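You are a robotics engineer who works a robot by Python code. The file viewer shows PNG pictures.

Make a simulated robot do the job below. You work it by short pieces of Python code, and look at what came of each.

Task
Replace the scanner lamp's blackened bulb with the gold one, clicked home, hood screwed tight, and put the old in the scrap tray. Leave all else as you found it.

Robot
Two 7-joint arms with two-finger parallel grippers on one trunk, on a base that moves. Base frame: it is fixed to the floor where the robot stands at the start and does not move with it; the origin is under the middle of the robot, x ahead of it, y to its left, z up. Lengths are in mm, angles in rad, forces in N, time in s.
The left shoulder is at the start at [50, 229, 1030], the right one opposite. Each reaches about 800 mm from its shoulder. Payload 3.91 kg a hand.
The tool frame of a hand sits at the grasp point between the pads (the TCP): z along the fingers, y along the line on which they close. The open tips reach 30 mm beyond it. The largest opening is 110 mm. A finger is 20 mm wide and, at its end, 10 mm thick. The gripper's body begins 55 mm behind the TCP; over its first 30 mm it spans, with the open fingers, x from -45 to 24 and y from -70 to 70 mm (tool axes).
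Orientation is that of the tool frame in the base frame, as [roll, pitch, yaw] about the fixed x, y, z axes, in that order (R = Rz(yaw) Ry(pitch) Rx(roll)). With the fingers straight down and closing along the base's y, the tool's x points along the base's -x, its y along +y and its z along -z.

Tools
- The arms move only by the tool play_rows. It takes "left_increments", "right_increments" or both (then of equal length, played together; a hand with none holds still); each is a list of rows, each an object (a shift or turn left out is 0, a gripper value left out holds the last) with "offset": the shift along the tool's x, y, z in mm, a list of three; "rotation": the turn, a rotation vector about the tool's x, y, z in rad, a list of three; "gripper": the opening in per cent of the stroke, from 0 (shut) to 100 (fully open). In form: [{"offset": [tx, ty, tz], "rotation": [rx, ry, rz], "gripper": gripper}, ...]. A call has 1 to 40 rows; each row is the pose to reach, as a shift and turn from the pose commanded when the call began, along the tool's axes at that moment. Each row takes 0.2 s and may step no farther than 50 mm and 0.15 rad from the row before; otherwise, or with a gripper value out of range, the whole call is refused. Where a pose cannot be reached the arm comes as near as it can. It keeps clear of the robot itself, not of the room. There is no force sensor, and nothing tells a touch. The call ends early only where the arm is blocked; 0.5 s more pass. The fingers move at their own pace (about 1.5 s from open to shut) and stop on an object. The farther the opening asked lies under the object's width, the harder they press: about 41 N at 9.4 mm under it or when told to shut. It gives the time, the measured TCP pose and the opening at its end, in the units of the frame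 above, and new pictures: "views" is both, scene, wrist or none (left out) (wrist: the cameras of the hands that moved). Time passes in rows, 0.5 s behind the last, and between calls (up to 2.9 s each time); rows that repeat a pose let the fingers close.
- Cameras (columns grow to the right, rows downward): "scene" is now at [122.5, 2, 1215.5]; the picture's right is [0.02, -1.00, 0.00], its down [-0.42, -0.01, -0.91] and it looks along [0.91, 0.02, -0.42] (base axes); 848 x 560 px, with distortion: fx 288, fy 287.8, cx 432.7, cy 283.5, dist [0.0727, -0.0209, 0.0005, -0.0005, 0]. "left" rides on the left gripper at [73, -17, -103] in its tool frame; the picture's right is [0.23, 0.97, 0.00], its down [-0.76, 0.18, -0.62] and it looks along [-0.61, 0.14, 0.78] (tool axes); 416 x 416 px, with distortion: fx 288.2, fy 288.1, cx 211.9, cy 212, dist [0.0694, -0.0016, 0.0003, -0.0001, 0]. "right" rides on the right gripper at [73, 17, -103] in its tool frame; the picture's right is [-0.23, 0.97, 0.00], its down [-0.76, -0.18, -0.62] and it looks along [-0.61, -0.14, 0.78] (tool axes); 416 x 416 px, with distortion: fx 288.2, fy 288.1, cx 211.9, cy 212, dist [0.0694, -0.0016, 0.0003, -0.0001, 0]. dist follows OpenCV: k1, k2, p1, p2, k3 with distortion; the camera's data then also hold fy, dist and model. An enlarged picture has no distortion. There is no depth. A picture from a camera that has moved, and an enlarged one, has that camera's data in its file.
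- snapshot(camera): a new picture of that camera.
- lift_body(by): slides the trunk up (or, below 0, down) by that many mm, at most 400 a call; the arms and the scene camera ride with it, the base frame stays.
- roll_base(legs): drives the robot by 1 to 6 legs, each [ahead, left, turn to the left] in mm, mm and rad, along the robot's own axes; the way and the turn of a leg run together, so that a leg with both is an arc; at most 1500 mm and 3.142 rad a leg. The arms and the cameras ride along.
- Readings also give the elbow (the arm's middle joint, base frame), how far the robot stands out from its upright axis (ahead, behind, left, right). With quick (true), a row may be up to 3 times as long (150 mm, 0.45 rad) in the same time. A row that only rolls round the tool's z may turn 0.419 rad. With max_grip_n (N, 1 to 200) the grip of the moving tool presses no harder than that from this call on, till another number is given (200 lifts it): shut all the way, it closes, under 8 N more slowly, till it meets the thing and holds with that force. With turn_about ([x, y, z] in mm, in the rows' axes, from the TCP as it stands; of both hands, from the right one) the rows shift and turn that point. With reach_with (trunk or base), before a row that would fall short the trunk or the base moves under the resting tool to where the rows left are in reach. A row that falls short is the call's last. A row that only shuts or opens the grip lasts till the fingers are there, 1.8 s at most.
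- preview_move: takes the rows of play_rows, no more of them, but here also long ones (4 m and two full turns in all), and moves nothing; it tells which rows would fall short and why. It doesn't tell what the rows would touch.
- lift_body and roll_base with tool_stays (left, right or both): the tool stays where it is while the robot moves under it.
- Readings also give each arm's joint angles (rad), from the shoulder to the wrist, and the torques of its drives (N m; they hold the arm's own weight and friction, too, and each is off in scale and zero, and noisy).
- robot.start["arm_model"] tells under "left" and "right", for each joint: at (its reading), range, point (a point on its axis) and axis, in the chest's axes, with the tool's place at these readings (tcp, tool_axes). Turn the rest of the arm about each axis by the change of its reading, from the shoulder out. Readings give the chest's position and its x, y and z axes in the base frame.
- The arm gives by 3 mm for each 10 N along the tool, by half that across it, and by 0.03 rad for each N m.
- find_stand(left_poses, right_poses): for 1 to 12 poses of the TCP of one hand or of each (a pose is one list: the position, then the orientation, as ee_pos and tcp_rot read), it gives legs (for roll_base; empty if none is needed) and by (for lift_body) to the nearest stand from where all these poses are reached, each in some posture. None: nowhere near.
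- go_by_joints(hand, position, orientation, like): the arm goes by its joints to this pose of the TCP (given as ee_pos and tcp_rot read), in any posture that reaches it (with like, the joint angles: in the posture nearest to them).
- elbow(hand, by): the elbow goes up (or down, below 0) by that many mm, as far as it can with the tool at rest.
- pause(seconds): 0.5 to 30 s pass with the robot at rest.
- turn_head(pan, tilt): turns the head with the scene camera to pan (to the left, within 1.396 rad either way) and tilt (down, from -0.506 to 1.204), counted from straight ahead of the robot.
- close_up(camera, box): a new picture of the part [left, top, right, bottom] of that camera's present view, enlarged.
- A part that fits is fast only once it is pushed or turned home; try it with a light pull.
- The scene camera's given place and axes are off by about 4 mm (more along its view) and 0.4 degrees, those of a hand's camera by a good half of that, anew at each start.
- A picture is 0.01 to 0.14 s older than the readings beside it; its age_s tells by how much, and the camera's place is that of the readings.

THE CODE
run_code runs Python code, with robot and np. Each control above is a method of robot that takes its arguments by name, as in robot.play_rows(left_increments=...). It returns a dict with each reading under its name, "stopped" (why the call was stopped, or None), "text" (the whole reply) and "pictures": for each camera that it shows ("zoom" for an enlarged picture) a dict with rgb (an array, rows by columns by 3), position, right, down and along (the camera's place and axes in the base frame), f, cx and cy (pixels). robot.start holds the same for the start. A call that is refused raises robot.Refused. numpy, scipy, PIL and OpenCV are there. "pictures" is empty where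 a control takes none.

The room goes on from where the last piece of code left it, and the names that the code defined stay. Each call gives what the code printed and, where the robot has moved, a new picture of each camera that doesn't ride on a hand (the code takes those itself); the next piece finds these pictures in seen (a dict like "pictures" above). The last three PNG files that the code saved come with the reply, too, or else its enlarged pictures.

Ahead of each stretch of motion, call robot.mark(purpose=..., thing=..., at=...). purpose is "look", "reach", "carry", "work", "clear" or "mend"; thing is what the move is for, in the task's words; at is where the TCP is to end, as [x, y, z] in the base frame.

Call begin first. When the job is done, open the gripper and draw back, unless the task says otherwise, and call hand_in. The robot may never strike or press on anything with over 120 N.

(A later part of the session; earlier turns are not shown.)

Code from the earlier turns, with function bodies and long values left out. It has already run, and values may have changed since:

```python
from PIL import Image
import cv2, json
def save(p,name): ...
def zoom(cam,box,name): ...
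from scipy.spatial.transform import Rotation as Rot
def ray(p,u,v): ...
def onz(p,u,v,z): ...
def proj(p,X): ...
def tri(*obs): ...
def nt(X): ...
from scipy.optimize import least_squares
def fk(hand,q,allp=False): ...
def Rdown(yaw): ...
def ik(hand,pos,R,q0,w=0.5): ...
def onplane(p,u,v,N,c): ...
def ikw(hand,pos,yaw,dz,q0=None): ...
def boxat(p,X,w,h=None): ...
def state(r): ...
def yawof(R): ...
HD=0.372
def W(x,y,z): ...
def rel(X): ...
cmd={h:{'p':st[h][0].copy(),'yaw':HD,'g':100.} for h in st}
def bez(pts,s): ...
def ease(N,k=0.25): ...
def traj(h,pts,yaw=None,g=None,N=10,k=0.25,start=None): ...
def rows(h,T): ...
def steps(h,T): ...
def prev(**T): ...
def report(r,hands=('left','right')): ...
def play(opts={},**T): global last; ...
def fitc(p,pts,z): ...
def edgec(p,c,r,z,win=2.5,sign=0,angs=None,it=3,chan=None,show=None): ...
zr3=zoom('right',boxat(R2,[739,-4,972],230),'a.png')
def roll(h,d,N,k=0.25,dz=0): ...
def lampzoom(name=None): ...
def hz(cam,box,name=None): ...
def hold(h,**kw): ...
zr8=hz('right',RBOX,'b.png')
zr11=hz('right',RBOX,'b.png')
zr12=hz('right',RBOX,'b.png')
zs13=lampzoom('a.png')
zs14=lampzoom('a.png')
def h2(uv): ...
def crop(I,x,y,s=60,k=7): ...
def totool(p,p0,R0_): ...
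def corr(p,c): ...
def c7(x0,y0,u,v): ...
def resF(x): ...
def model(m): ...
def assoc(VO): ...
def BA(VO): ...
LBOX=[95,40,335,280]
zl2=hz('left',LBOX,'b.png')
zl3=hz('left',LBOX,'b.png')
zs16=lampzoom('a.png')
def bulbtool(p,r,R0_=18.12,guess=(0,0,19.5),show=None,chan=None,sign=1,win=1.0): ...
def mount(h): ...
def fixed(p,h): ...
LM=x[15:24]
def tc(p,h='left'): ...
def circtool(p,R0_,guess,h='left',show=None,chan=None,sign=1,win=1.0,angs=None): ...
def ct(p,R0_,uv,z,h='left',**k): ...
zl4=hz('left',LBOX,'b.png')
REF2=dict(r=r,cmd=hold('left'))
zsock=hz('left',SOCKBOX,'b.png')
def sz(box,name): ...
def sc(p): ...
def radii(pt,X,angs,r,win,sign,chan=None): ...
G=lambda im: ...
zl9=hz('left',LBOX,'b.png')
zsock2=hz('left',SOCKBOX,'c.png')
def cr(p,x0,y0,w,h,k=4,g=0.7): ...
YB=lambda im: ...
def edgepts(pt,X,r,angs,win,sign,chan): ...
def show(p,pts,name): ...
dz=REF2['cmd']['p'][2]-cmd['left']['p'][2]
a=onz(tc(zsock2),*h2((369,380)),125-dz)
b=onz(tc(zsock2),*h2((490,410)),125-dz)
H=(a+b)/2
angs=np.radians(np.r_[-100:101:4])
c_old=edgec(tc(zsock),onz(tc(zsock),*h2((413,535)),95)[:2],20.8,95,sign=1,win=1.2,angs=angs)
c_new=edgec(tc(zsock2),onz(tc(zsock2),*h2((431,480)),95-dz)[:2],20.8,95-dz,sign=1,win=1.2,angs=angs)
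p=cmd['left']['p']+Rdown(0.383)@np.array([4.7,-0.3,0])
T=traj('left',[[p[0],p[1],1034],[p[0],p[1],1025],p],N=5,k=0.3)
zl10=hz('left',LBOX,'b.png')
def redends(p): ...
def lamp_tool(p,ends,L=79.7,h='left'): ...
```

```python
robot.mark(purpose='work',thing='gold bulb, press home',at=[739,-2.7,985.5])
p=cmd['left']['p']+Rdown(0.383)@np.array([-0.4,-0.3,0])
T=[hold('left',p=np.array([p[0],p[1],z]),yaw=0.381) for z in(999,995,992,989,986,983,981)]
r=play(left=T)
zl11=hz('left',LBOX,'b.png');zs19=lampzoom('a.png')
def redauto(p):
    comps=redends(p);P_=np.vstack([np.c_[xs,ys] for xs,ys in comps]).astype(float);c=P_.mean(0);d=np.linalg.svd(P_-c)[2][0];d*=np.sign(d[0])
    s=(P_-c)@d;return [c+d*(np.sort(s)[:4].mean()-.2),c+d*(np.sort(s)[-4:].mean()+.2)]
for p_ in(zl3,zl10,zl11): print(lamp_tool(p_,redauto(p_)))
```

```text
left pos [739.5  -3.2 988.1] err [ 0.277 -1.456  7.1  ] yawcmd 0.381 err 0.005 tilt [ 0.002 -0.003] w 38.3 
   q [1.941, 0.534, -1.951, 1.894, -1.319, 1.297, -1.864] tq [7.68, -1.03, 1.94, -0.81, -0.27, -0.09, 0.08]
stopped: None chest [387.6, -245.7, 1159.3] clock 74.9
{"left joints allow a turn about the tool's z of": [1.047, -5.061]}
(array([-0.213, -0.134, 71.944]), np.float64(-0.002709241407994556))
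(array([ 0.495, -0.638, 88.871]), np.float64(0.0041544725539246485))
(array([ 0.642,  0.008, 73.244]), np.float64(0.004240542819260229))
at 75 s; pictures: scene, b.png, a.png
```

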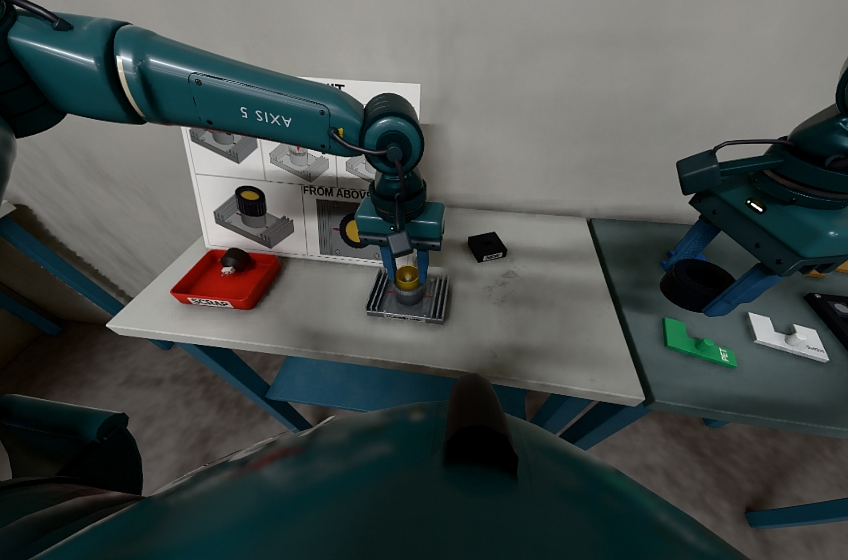

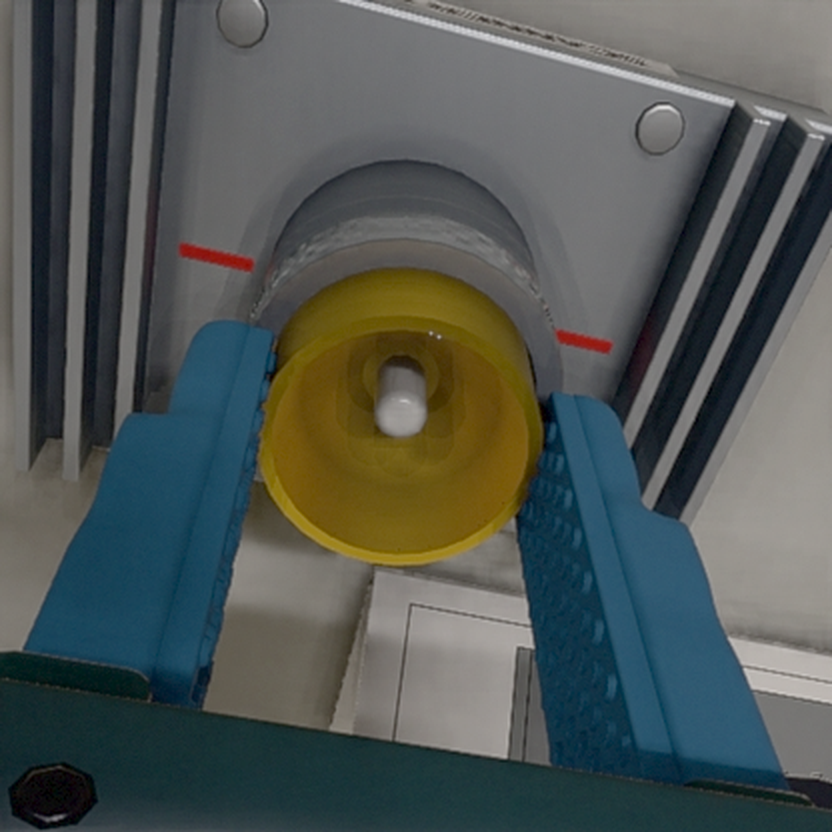

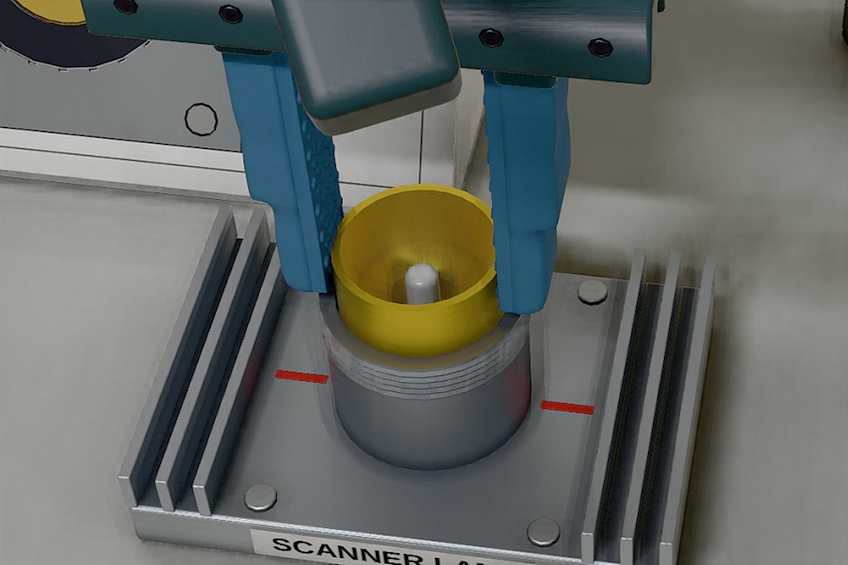

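```python
def redc(p):
    cs=redends(p);cs=sorted(cs,key=lambda c:-len(c[0]))[:3]
    return sorted([(round(xs.mean(),2),round(ys.mean(),2),len(xs)) for xs,ys in cs])
def vedge(p,x0,x1,y0,y1,ch,sign):
    im=ch(p['rgb'].astype(float))[y0:y1,x0:x1].mean(1);g=sign*np.gradient(im);i=np.argmax(g);w=np.clip(g[max(i-2,0):i+3],0,None);return y0+(np.arange(max(i-2,0),max(i-2,0)+len(w))*w).sum()/w.sum()
B_=lambda im:im[...,2]
for nm,p in[('old13',zs13),('old14',zs14),('old16',zs16),('new',zs19)]:
    rc=[c for c in redc(p) if c[1]>300];m=np.mean([c[1] for c in rc]);e=vedge(p,415,428,174,196,B_,-1);print(nm,rc,e,m-e)
```

```text
old13 [(np.float64(300.47), np.float64(374.03), 423), (np.float64(566.71), np.float64(404.87), 433)] 180.41245016865992 209.03754983134007
old14 [(np.float64(301.28), np.float64(379.61), 425), (np.float64(566.86), np.float64(410.37), 435)] 187.0498398006408 207.9401601993592
old16 [(np.float64(299.26), np.float64(379.75), 423), (np.float64(564.94), np.float64(410.41), 434)] 187.13765025203568 207.94234974796436
new [(np.float64(301.02), np.float64(376.32), 417), (np.float64(566.71), np.float64(407.0), 431)] 183.2389423076923 208.42105769230767
at 75 s; pictures: none, as the robot has not moved
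```

```python
p=cmd['left']['p']
r=play(left=[hold('left',p=np.array([p[0],p[1],z])) for z in(986,989,990.2)])
zl12=hz('left',LBOX,'b.png');zs20=lampzoom('a.png')
print(lamp_tool(zl12,redauto(zl12)))
rc=[c for c in redc(zs20) if c[1]>300];m=np.mean([c[1] for c in rc]);e=vedge(zs20,415,428,170,196,B_,-1);print(rc,e,m-e)
```

```text
left pos [739.6  -3.2 988.1] err [ 0.377 -1.456 -2.1  ] yawcmd 0.381 err 0.005 tilt [-0.    -0.002] w 38.3 
   q [1.943, 0.534, -1.95, 1.897, -1.318, 1.3, -1.862] tq [16.01, 0.11, 7.98, -1.9, 0.06, 0.35, 0.04]
stopped: None chest [388.4, -246.4, 1159.2] clock 75.7
{"left joints allow a turn about the tool's z of": [1.047, -5.236]}
(array([ 0.629,  0.021, 73.289]), np.float64(0.004170596867262066))
[(np.float64(300.03), np.float64(376.09), 422), (np.float64(566.13), np.float64(406.82), 435)] 182.6680932001902 208.78690679980977
at 76 s; pictures: scene, b.png, a.png
```

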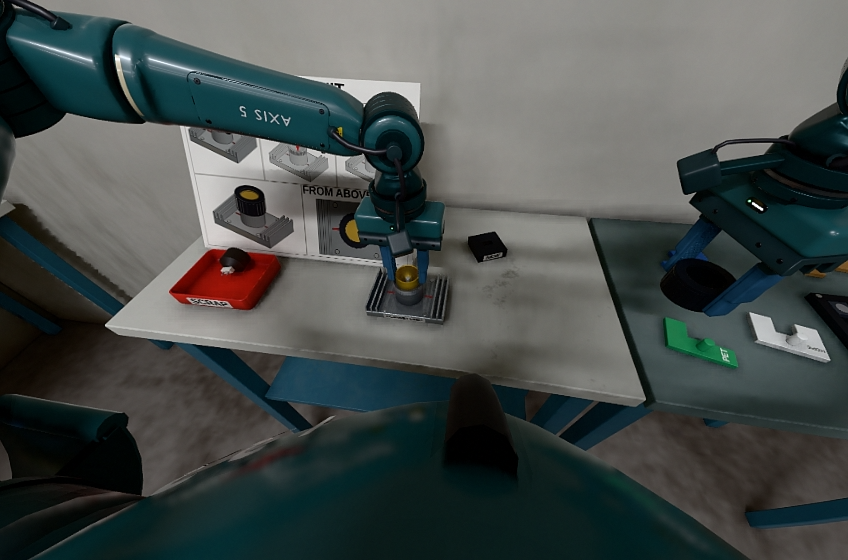

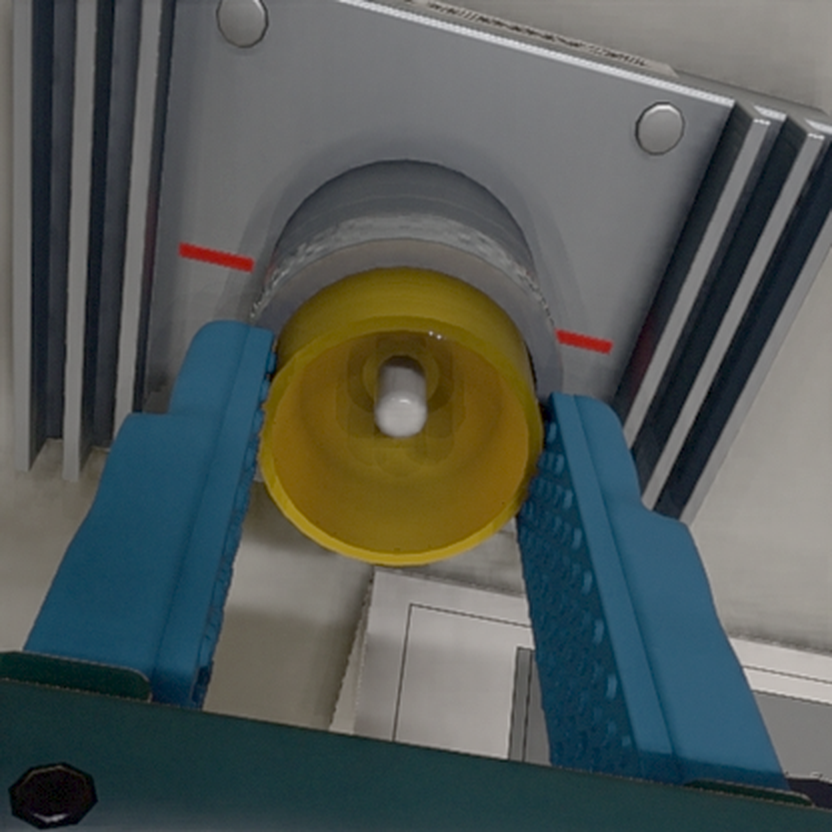

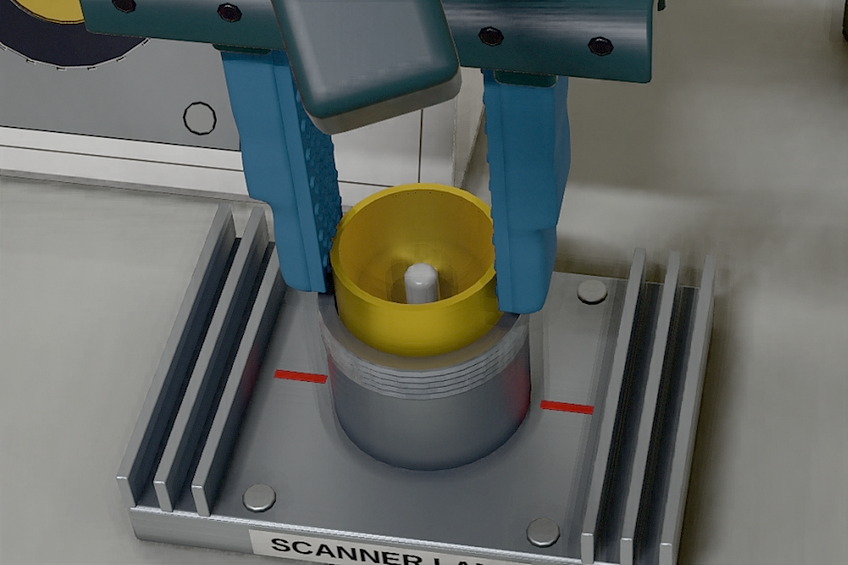

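```python
robot.mark(purpose='clear',thing='gold bulb',at=[float(x) for x in W(370,350,1120)])
p=cmd['left']['p'].copy();p[2]=988
a=hold('left',p=p);b=hold('left',p=p,g=52)
T=[a,b]+traj('left',[[p[0],p[1],1080],W(400,200,1110),W(370,350,1120)],yaw=HD,g=100,N=11,k=0.3,start=b)
print(np.array([rel(w['p']) for w in T]))
r=play(left=T)
zs21=lampzoom('a.png')
rc=[c for c in redc(zs21) if c[1]>300];m=np.mean([c[1] for c in rc]);e=vedge(zs21,415,428,170,196,B_,-1);print(rc,e,m-e)
# where the lamp lay in the right tool's frame while the hood was on its thread, and when it came free
def lamp_in_right(p,pts,hd_tool):
    pt=tc(p,'right');M0=model([0,0,0,*LM[3:5],LM[5]-LM[8],*LM[6:8],0]);M0[:,2]*=-1
    def M(y): return Rot.from_euler('z',y[3]).apply(M0)+y[:3]
    y0=np.array([2,0,70,hd_tool]);a=[int(np.argmin(np.linalg.norm(proj(pt,M(y0))-q,axis=1))) for q in pts]
    s=least_squares(lambda y:(proj(pt,M(y)[a])-pts).ravel(),y0);return s.x,np.abs(s.fun).max()
print(lamp_in_right(zr8,np.array([h2(x) for x in[(420,59),(172,16),(666,14)]]),-0.969-.379))
print(lamp_in_right(zr12,np.array([h2(x) for x in[(432,50),(671,19),(193,-2)]]),-0.924-.379))
print(lamp_in_right(zr11,np.array([h2(x) for x in[(268,25),(319,94),(126,195),(706,237)]]),1.531-.379))
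print(lamp_in_right(zr3,np.array([h2(x) for x in[(541,8),(501,85),(719,157),(145,294)]]),-3.628-.379))
```

```text
[[ 415.91    99.701  988.   ]
 [ 415.91    99.701  988.   ]
 [ 415.829  100.205  999.029]
 [ 415.115  104.622 1020.669]
 [ 412.497  120.457 1049.563]
 [ 407.855  147.699 1073.375]
 [ 402.189  179.976 1089.615]
 [ 395.993  214.308 1100.714]
 [ 389.474  249.507 1108.442]
 [ 382.722  285.091 1113.889]
 [ 376.427  317.54  1117.435]
 [ 372.154  339.194 1119.238]
 [ 370.     350.    1120.   ]]
left pos [ 605.6  213.5 1121.4] err [ 0.125 -1.248  1.4  ] yawcmd 0.372 err 0.002 tilt [ 0.004 -0.   ] w 107.9 
   q [2.26, 1.279, -1.864, 1.965, -1.248, 1.831, -2.436] tq [8.45, -5.98, 5.48, -1.55, -0.04, 0.0, 0.08]
stopped: None chest [388.1, -245.3, 1161.3] clock 79.1
{"left joints allow a turn about the tool's z of": [0.524, -5.411]}
[(np.float64(301.67), np.float64(382.27), 423), (np.float64(566.52), np.float64(413.05), 433)] 185.8210350584307 211.83896494156926
(array([ 0.921,  0.352, 66.615, -1.348]), np.float64(0.4059348580194069))
(array([ 0.248,  1.022, 72.928, -1.304]), np.float64(0.6205156180118934))
(array([ 0.872,  0.491, 69.011,  1.143]), np.float64(1.5958048243836913))
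(array([ 0.707,  0.415, 64.836, -4.005]), np.float64(0.7432615054977134))
at 79 s; pictures: scene, a.png
```

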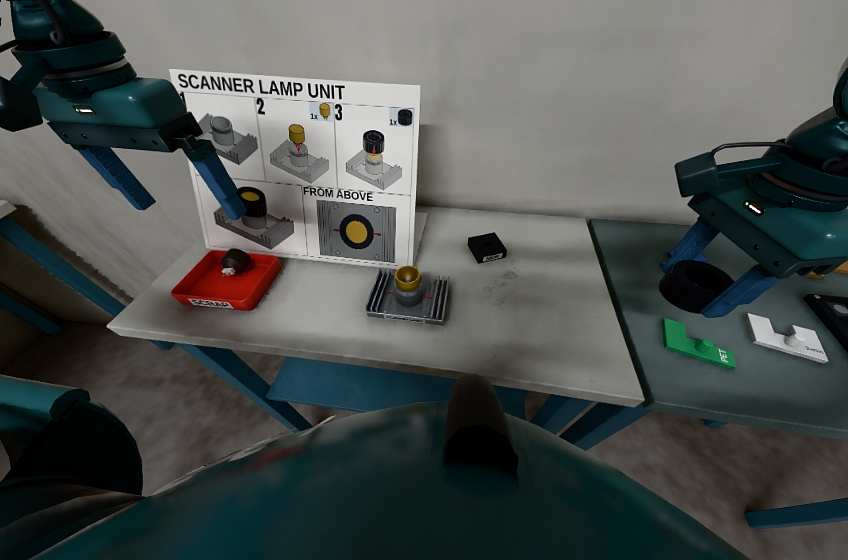

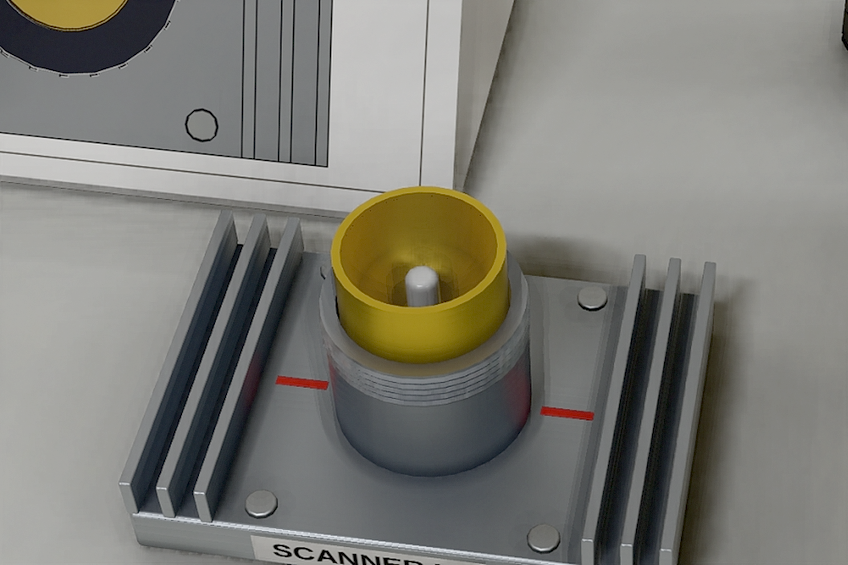

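```python
def al(p,k=3):
    rc=[c for c in redc(p) if c[1]>300];m=np.mean([c[:2] for c in rc],0)
    M_=np.array([[k,0,-(m[0]-130)*k],[0,k,-(m[1]-225)*k]],float)
    return cv2.warpAffine((255*(p['rgb']/255.)**0.55).astype('uint8'),M_,(240*k,250*k),flags=cv2.INTER_CUBIC)
I=np.hstack([al(zs14),al(zs21),al(zs20)])
for y in(51,411,567,612): I[y,::6]=(255,0,0)
Image.fromarray(I).save('a.png')
for p in(zs13,zs14,zs20,zs21): print(p['position'],p['along'])
```

```text
[ 484.1 -195.7 1307.5] [ 0.573  0.329 -0.75 ]
[ 484.2 -195.8 1309.7] [ 0.573  0.329 -0.75 ]
[ 484.6 -195.7 1308.1] [ 0.573  0.329 -0.751]
[ 484.2 -195.9 1310.8] [ 0.573  0.329 -0.75 ]
at 79 s; pictures: none, as the robot has not moved
```

View /workdir/runs/start0/a.png

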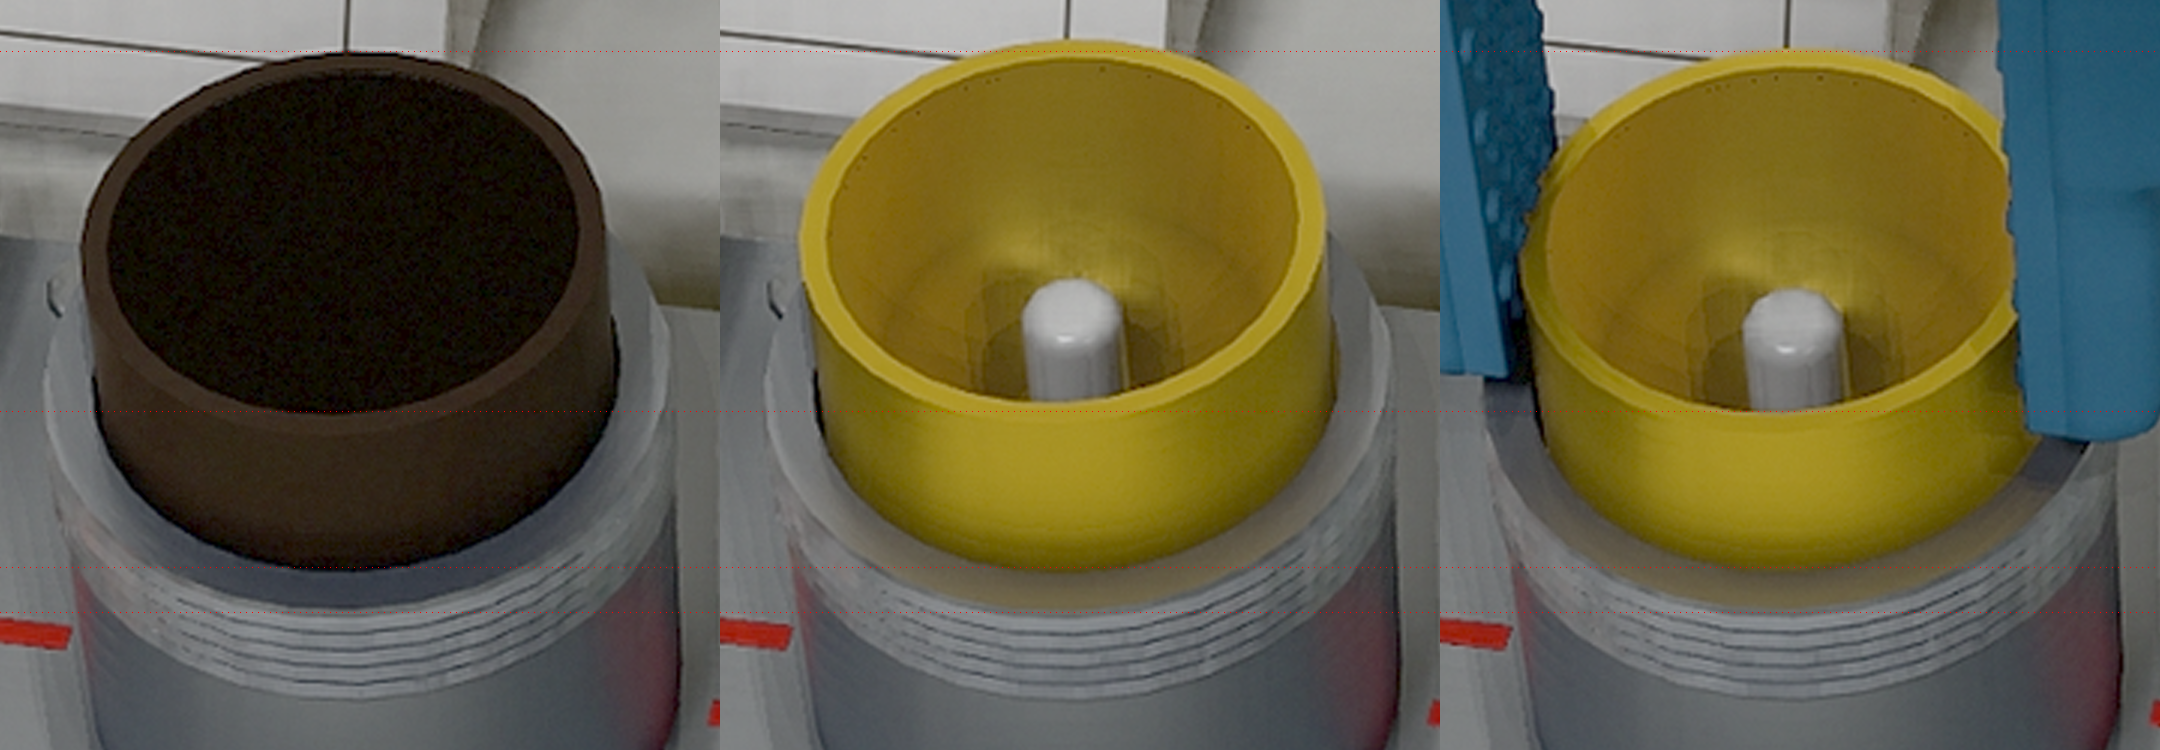

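```python
zs22=lampzoom('b.png');zhi=sz([375,256,441,300],'c.png')
def shift(pa,pb,box):
    x0,y0,x1,y1=box;A=pa['rgb'].astype(np.float32);B=pb['rgb'].astype(np.float32)
    t_=A[y0:y1,x0:x1];s_=B[y0-12:y1+12,x0-6:x1+6];R_=cv2.matchTemplate(s_,t_,cv2.TM_CCOEFF_NORMED);j,i=np.unravel_index(R_.argmax(),R_.shape)
    dy=0.5*(R_[j-1,i]-R_[j+1,i])/(R_[j-1,i]-2*R_[j,i]+R_[j+1,i]);return round(i-6,2),round(float(j+dy-12),2),round(float(R_.max()),3)
for nm,b in[('far rim',(395,176,450,198)),('capsule',(402,258,442,285)),('near rim',(370,294,470,312)),('barrel rim',(385,348,465,376)),('thread',(385,376,465,402)),('red',(270,365,330,388))]:
    print(nm,shift(zs20,zs22,b),shift(zs20,zs19,b))
```

```text
far rim (np.int64(1), 3.08, 0.949) (np.int64(1), 0.79, 0.992)
capsule (np.int64(1), 2.83, 0.979) (np.int64(1), 0.51, 0.983)
near rim (np.int64(1), 2.89, 0.979) (np.int64(1), 0.43, 0.974)
barrel rim (np.int64(1), 6.76, 0.976) (np.int64(1), -0.08, 0.995)
thread (np.int64(1), 6.76, 0.862) (np.int64(1), -0.03, 0.973)
red (np.int64(1), 6.18, 0.976) (np.int64(1), 0.18, 0.984)
at 79 s; pictures: b.png, c.png
```

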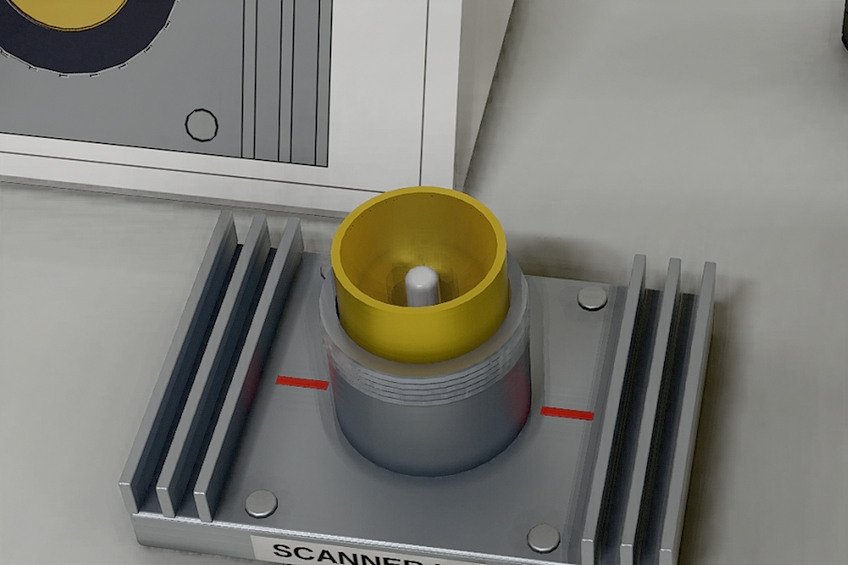

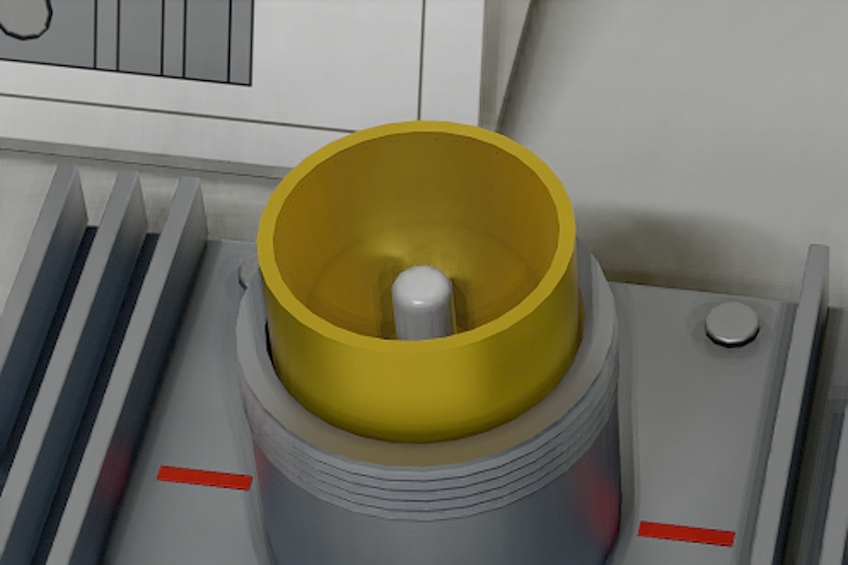

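```python
robot.mark(purpose='mend',thing='gold bulb, not home',at=[739.5,-3,987.5])
p=np.array([739.0,-2.0,987.0])
T=traj('left',[W(400,200,1100),[p[0],p[1],1090],[p[0],p[1],1010]],yaw=0.381,g=50,N=10,k=0.25)
T+=[dict(T[-1],p=np.array([p[0],p[1],z]),g=g) for z,g in((997,47),(990,46),(987,46))]
print(np.array([rel(w['p']) for w in T]))
r=play(left=T)
zl13=hz('left',LBOX,'b.png');zs23=lampzoom('a.png')
print(lamp_tool(zl13,redauto(zl13)),lamp_tool(zl2,redauto(zl2)))
def silh(p,X,ch=YB,sg=-1):
    pt=tc(p);X=np.array(X,float)
    for _ in range(2):
        a,ra=edgepts(pt,X,20,np.radians(np.r_[120:241:4]),1.3,sg,ch)
        s=least_squares(lambda y:[np.linalg.norm(onz(pt,*q,X[2])[:2]-y)-20.05 for q in a],X[:2],loss='soft_l1',f_scale=.1);X[:2]=s.x
    return X,np.median(np.abs(s.fun))
print(silh(zl13,[-.5,0,20.5]),silh(zl12,[-.5,0,22]),silh(zl2,[-1,-.5,21.4],None,1))
```

```text
[[ 372.485  337.522 1118.342]
 [ 377.743  310.772 1114.789]
 [ 384.606  275.103 1109.849]
 [ 391.285  239.495 1104.268]
 [ 397.749  204.09  1097.332]
 [ 403.924  169.267 1087.753]
 [ 409.586  136.289 1072.955]
 [ 413.951  109.925 1048.336]
 [ 415.462  100.478 1022.783]
 [ 415.609   99.543 1010.   ]
 [ 415.609   99.543  997.   ]
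 [ 415.609   99.543  990.   ]
 [ 415.609   99.543  987.   ]]
left pos [740.5  -3.  986.9] err [ 1.5 -1.  -0.1] yawcmd 0.381 err -0.002 tilt [0.001 0.002] w 50.1 
   q [1.948, 0.525, -1.962, 1.894, -1.319, 1.293, -1.866] tq [13.61, -0.09, 5.86, -1.63, 0.02, 0.04, 0.04]
stopped: None chest [387.2, -246.3, 1160.2] clock 82.3
{"left joints allow a turn about the tool's z of": [1.047, -5.236]}
(array([ 1.415,  0.256, 72.881]), np.float64(-0.004166587763930529)) (array([-0.282, -0.886, 72.055]), np.float64(-0.0033698211243111675))
(array([-0.272,  0.671, 20.5  ]), np.float64(0.0772264791059385)) (array([-0.532,  0.011, 22.   ]), np.float64(0.04829611277364876)) (array([-1.657, -0.53 , 21.4  ]), np.float64(0.06426333395415895))
at 82 s; pictures: scene, b.png, a.png
```

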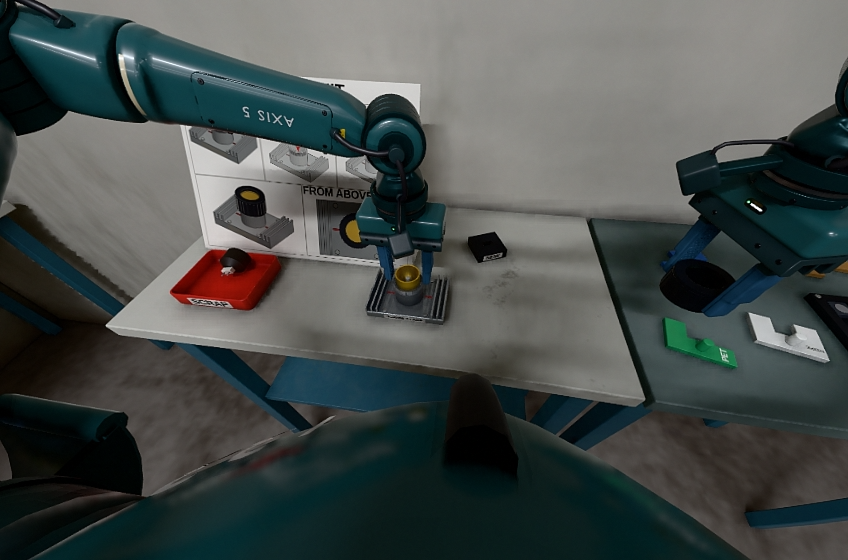

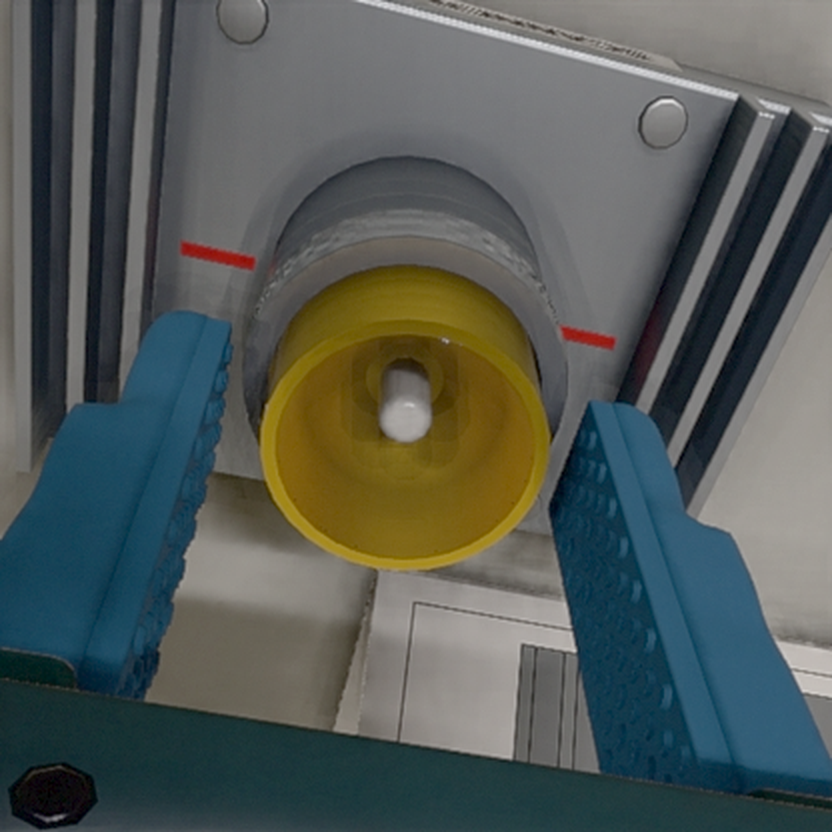

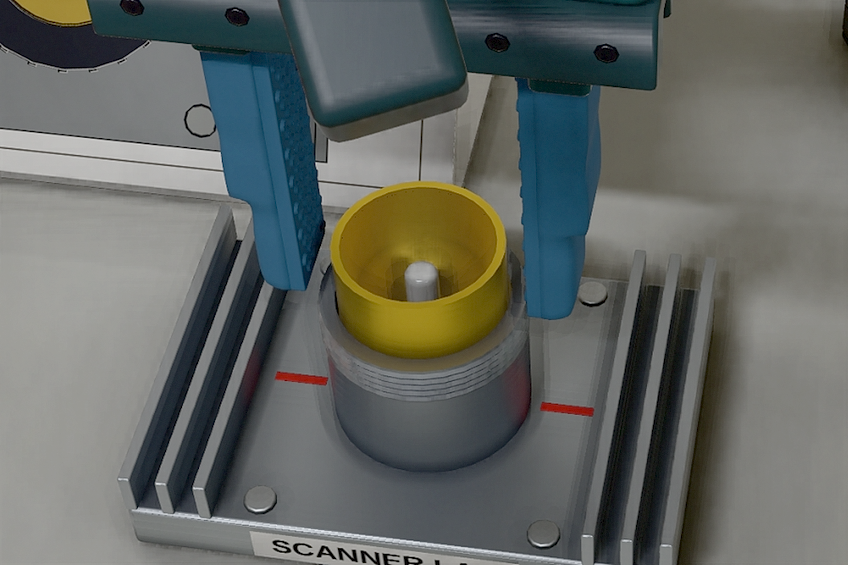

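```python
def height(p):
    rc=[c for c in redc(p) if c[1]>300];m=np.mean([c[1] for c in rc]);e=vedge(p,415,428,165,198,B_,-1)
    return round(float((m-e-(208.7-0.19*(m-391.5)))/3.0),2)
print([height(p) for p in(zs13,zs14,zs16,zs19,zs20,zs21,zs23)])
p=cmd['left']['p']+Rdown(0.381)@np.array([0.2,0.4,0])
def at(z,**k): return hold('left',p=np.array([p[0],p[1],z]),**k)
T=[at(987,g=42),at(987,g=0)]+[at(z,g=0) for z in(989,993,998,1000,1000,996,992,988,984,980,977.5,977.5,977.5)]
r=play(left=T)
zl14=hz('left',LBOX,'b.png');zs24=lampzoom('a.png')
print(height(zs24),lamp_tool(zl14,redauto(zl14)),silh(zl14,[-.3,0,20.5]))
```

```text
[-0.02, -0.03, -0.03, -0.08, 0.03, 1.44, 1.41]
left pos [740.5  -2.1 986.4] err [ 1.834 -0.397  8.9  ] yawcmd 0.381 err -0.001 tilt [-0.001  0.005] w 38.5 
   q [1.955, 0.52, -1.97, 1.888, -1.309, 1.29, -1.871] tq [7.25, -1.75, 1.56, -0.42, -0.11, -0.81, 0.01]
stopped: None chest [386.5, -246.1, 1160.5] clock 85.9
{"left joints allow a turn about the tool's z of": [1.047, -5.061]}
-0.14 (array([ 0.451, -0.457, 72.995]), np.float64(-0.005549188286353868)) (array([ 0.107, -0.118, 20.5  ]), np.float64(0.0441423040503075))
at 86 s; pictures: scene, b.png, a.png
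```

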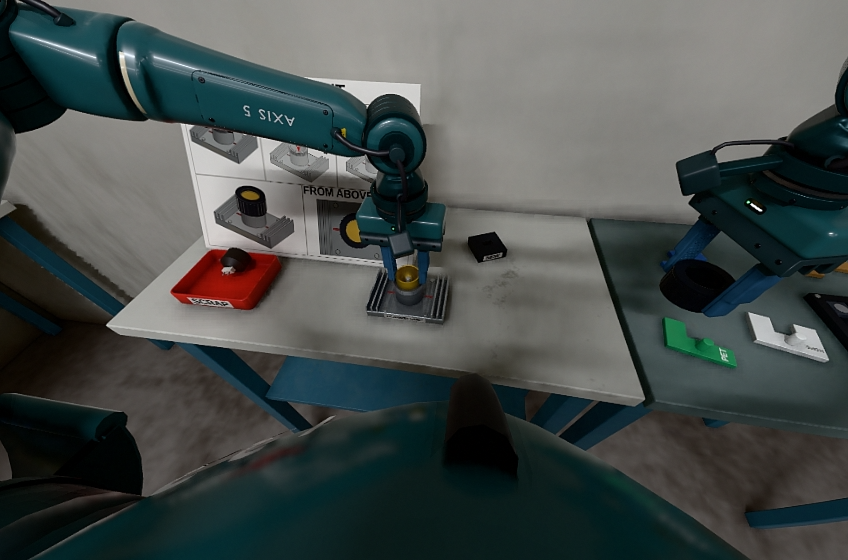

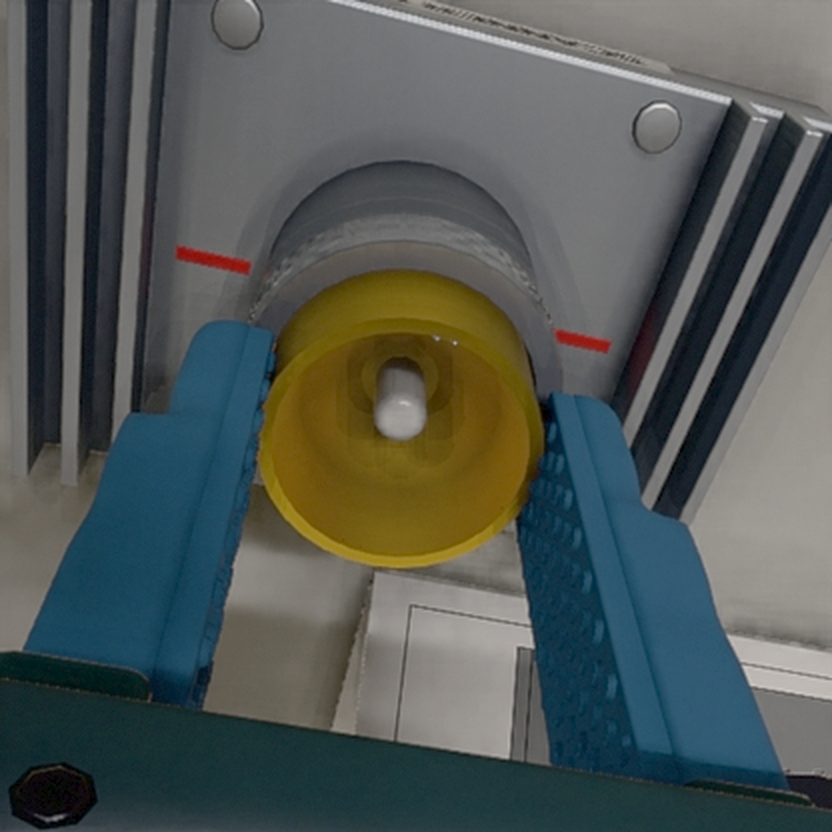

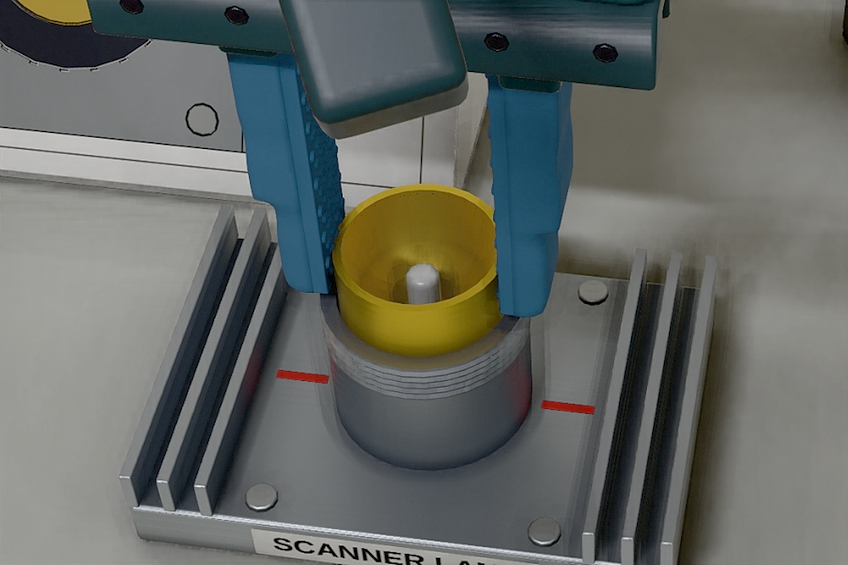

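```python
robot.mark(purpose='work',thing='gold bulb, light pull',at=[739.5,-3,986.5])
p=cmd['left']['p']+Rdown(0.381)@np.array([0.3,0.5,0])
r=play(left=[at(z) for z in(982,985.5,987.2,987.2,987.2,987.2,987.2,987.2)])
zl15=hz('left',LBOX,'b.png');zs25=lampzoom('a.png')
print(height(zs25),lamp_tool(zl15,redauto(zl15)),silh(zl15,[-.3,0,20.5]))
```

```text
left pos [740.6  -2.  986.4] err [ 2.399 -0.65  -0.8  ] yawcmd 0.381 err -0.004 tilt [-0.002  0.001] w 38.5 
   q [1.955, 0.525, -1.969, 1.894, -1.309, 1.29, -1.871] tq [13.69, 1.04, 6.06, -1.52, 0.06, 0.5, -0.01]
stopped: None chest [388.4, -246.3, 1160.1] clock 87.6
{"left joints allow a turn about the tool's z of": [1.047, -5.236]}
0.03 (array([ 0.428, -0.459, 72.977]), np.float64(-0.0057872180608422585)) (array([ 0.11 , -0.148, 20.5  ]), np.float64(0.044095365519737584))
at 88 s; pictures: scene, b.png, a.png
```

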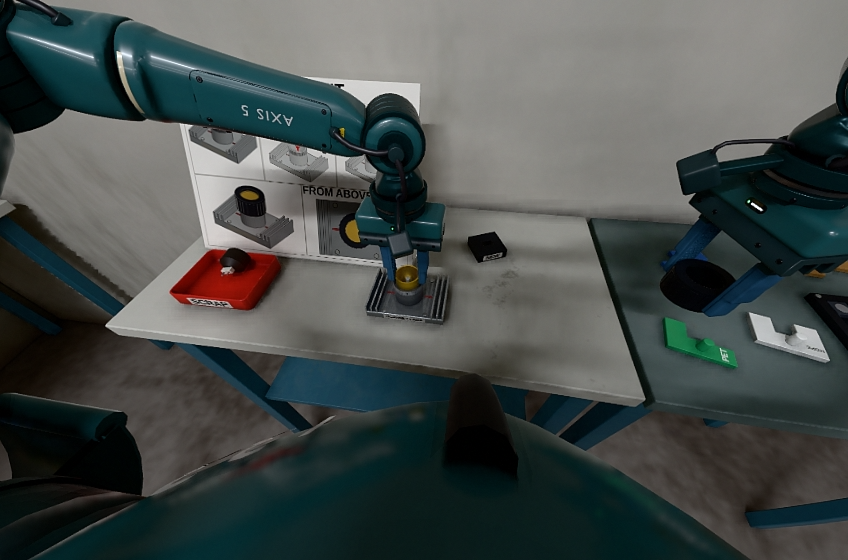

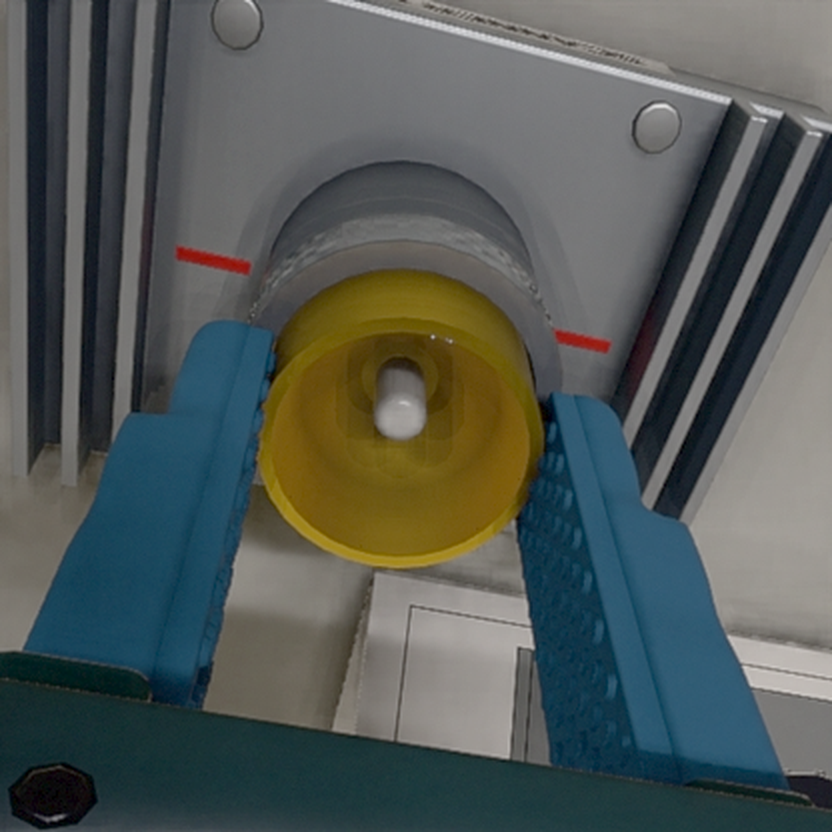

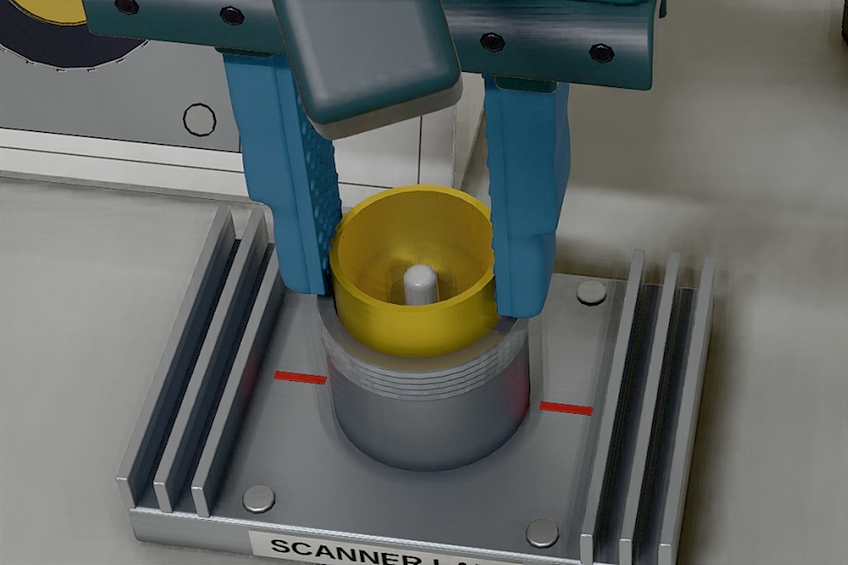

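```python
p=cmd['left']['p']+Rdown(0.381)@np.array([0,-0.3,0])
r=play(left=[at(988.5)]*6)
zl16=hz('left',LBOX,'b.png');zs26=lampzoom('a.png')
print(height(zs26),lamp_tool(zl16,redauto(zl16)),silh(zl16,[-.3,0,20.5]))
```

```text
left pos [740.6  -2.  986.4] err [ 2.287 -0.371 -2.1  ] yawcmd 0.381 err -0.004 tilt [-0.002  0.001] w 38.5 
   q [1.955, 0.525, -1.969, 1.894, -1.307, 1.29, -1.871] tq [15.1, 0.19, 6.05, -1.86, 0.01, 0.91, 0.11]
stopped: None chest [388.5, -246.3, 1160.1] clock 88.9
{"left joints allow a turn about the tool's z of": [1.047, -5.236]}
0.08 (array([ 0.488, -0.35 , 72.692]), np.float64(-0.004945105299089647)) (array([ 0.098, -0.126, 20.5  ]), np.float64(0.044129092954555915))
at 89 s; pictures: scene, b.png, a.png
```

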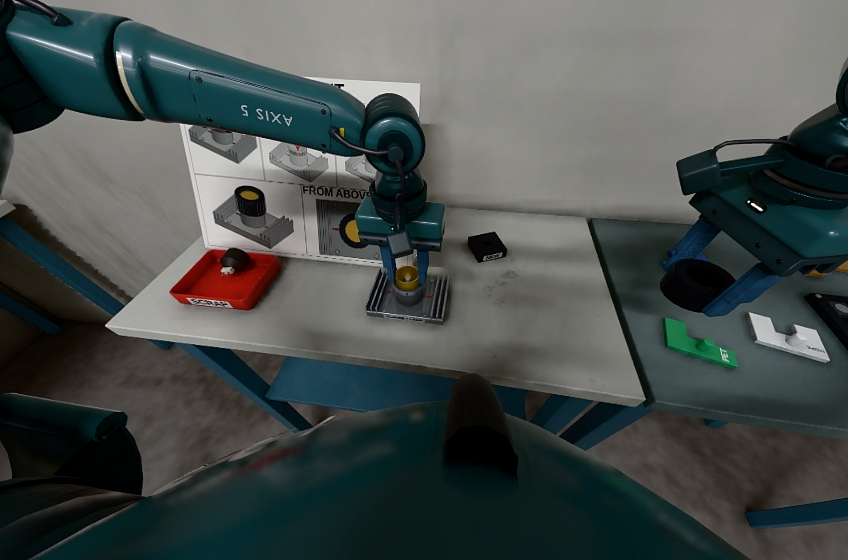

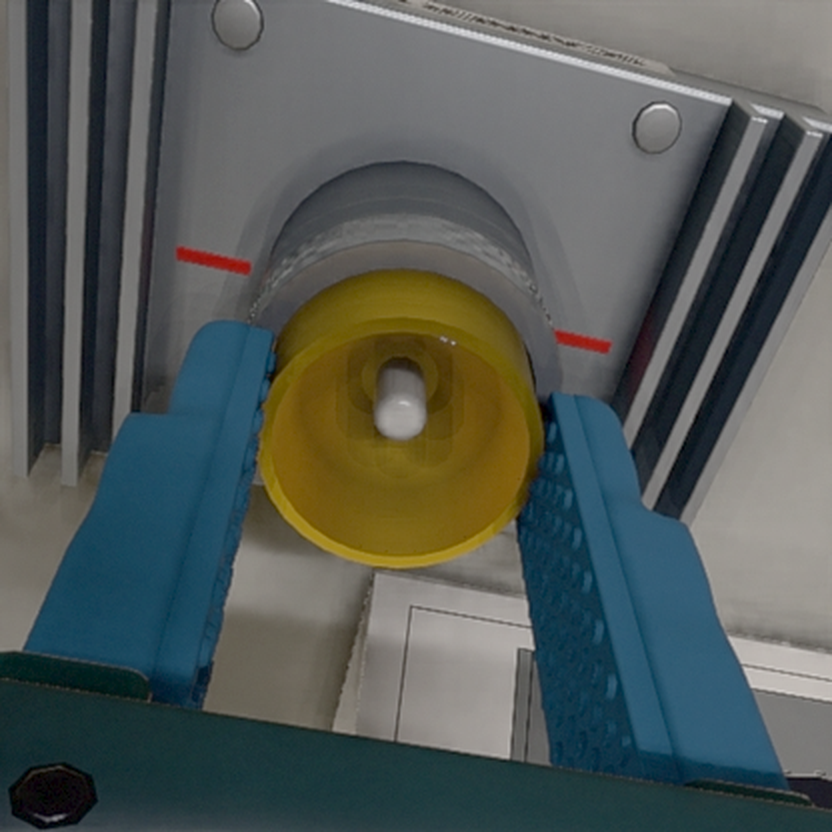

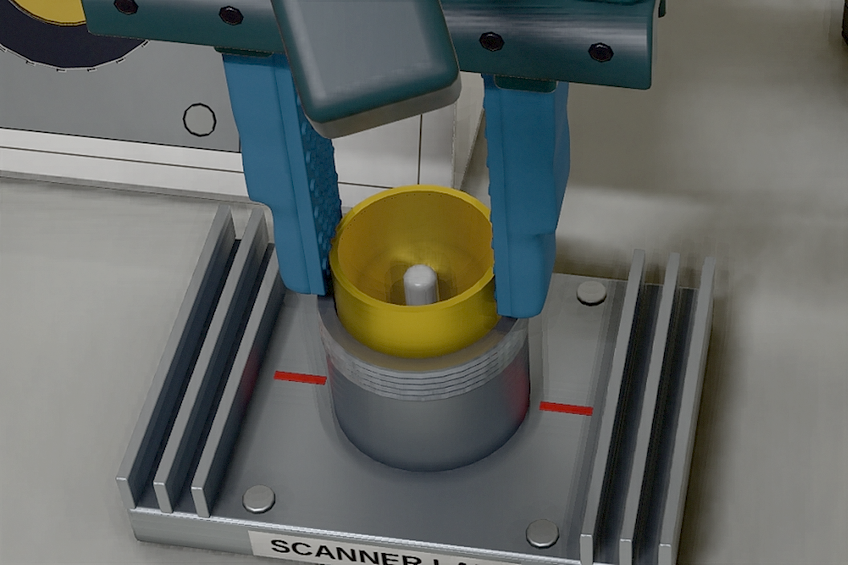

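```python
robot.mark(purpose='clear',thing='gold bulb',at=[float(x) for x in W(370,350,1120)])
p=cmd['left']['p']+Rdown(0.381)@np.array([0,-0.2,0])
r=play(left=[at(986),at(984.8),at(984.8),at(984.8,g=50)])
zl17=hz('left',LBOX,'b.png');zs27=lampzoom('a.png')
print(height(zs27),lamp_tool(zl17,redauto(zl17)),silh(zl17,[-.3,0,19.5]))
```

```text
left pos [739.7  -2.9 985.1] err [ 1.313 -1.085  0.3  ] yawcmd 0.381 err -0.004 tilt [-0.002  0.001] w 54.6 
   q [1.95, 0.525, -1.97, 1.894, -1.312, 1.288, -1.871] tq [13.76, -0.97, 6.0, -1.89, 0.04, -0.03, 0.05]
stopped: None chest [388.0, -246.2, 1160.1] clock 90.1
{"left joints allow a turn about the tool's z of": [1.047, -5.236]}
-0.2 (array([ 0.046, -1.095, 71.104]), np.float64(-0.005267126224016705)) (array([-0.96 , -0.767, 19.5  ]), np.float64(0.04433688437652705))
at 90 s; pictures: scene, b.png, a.png
```

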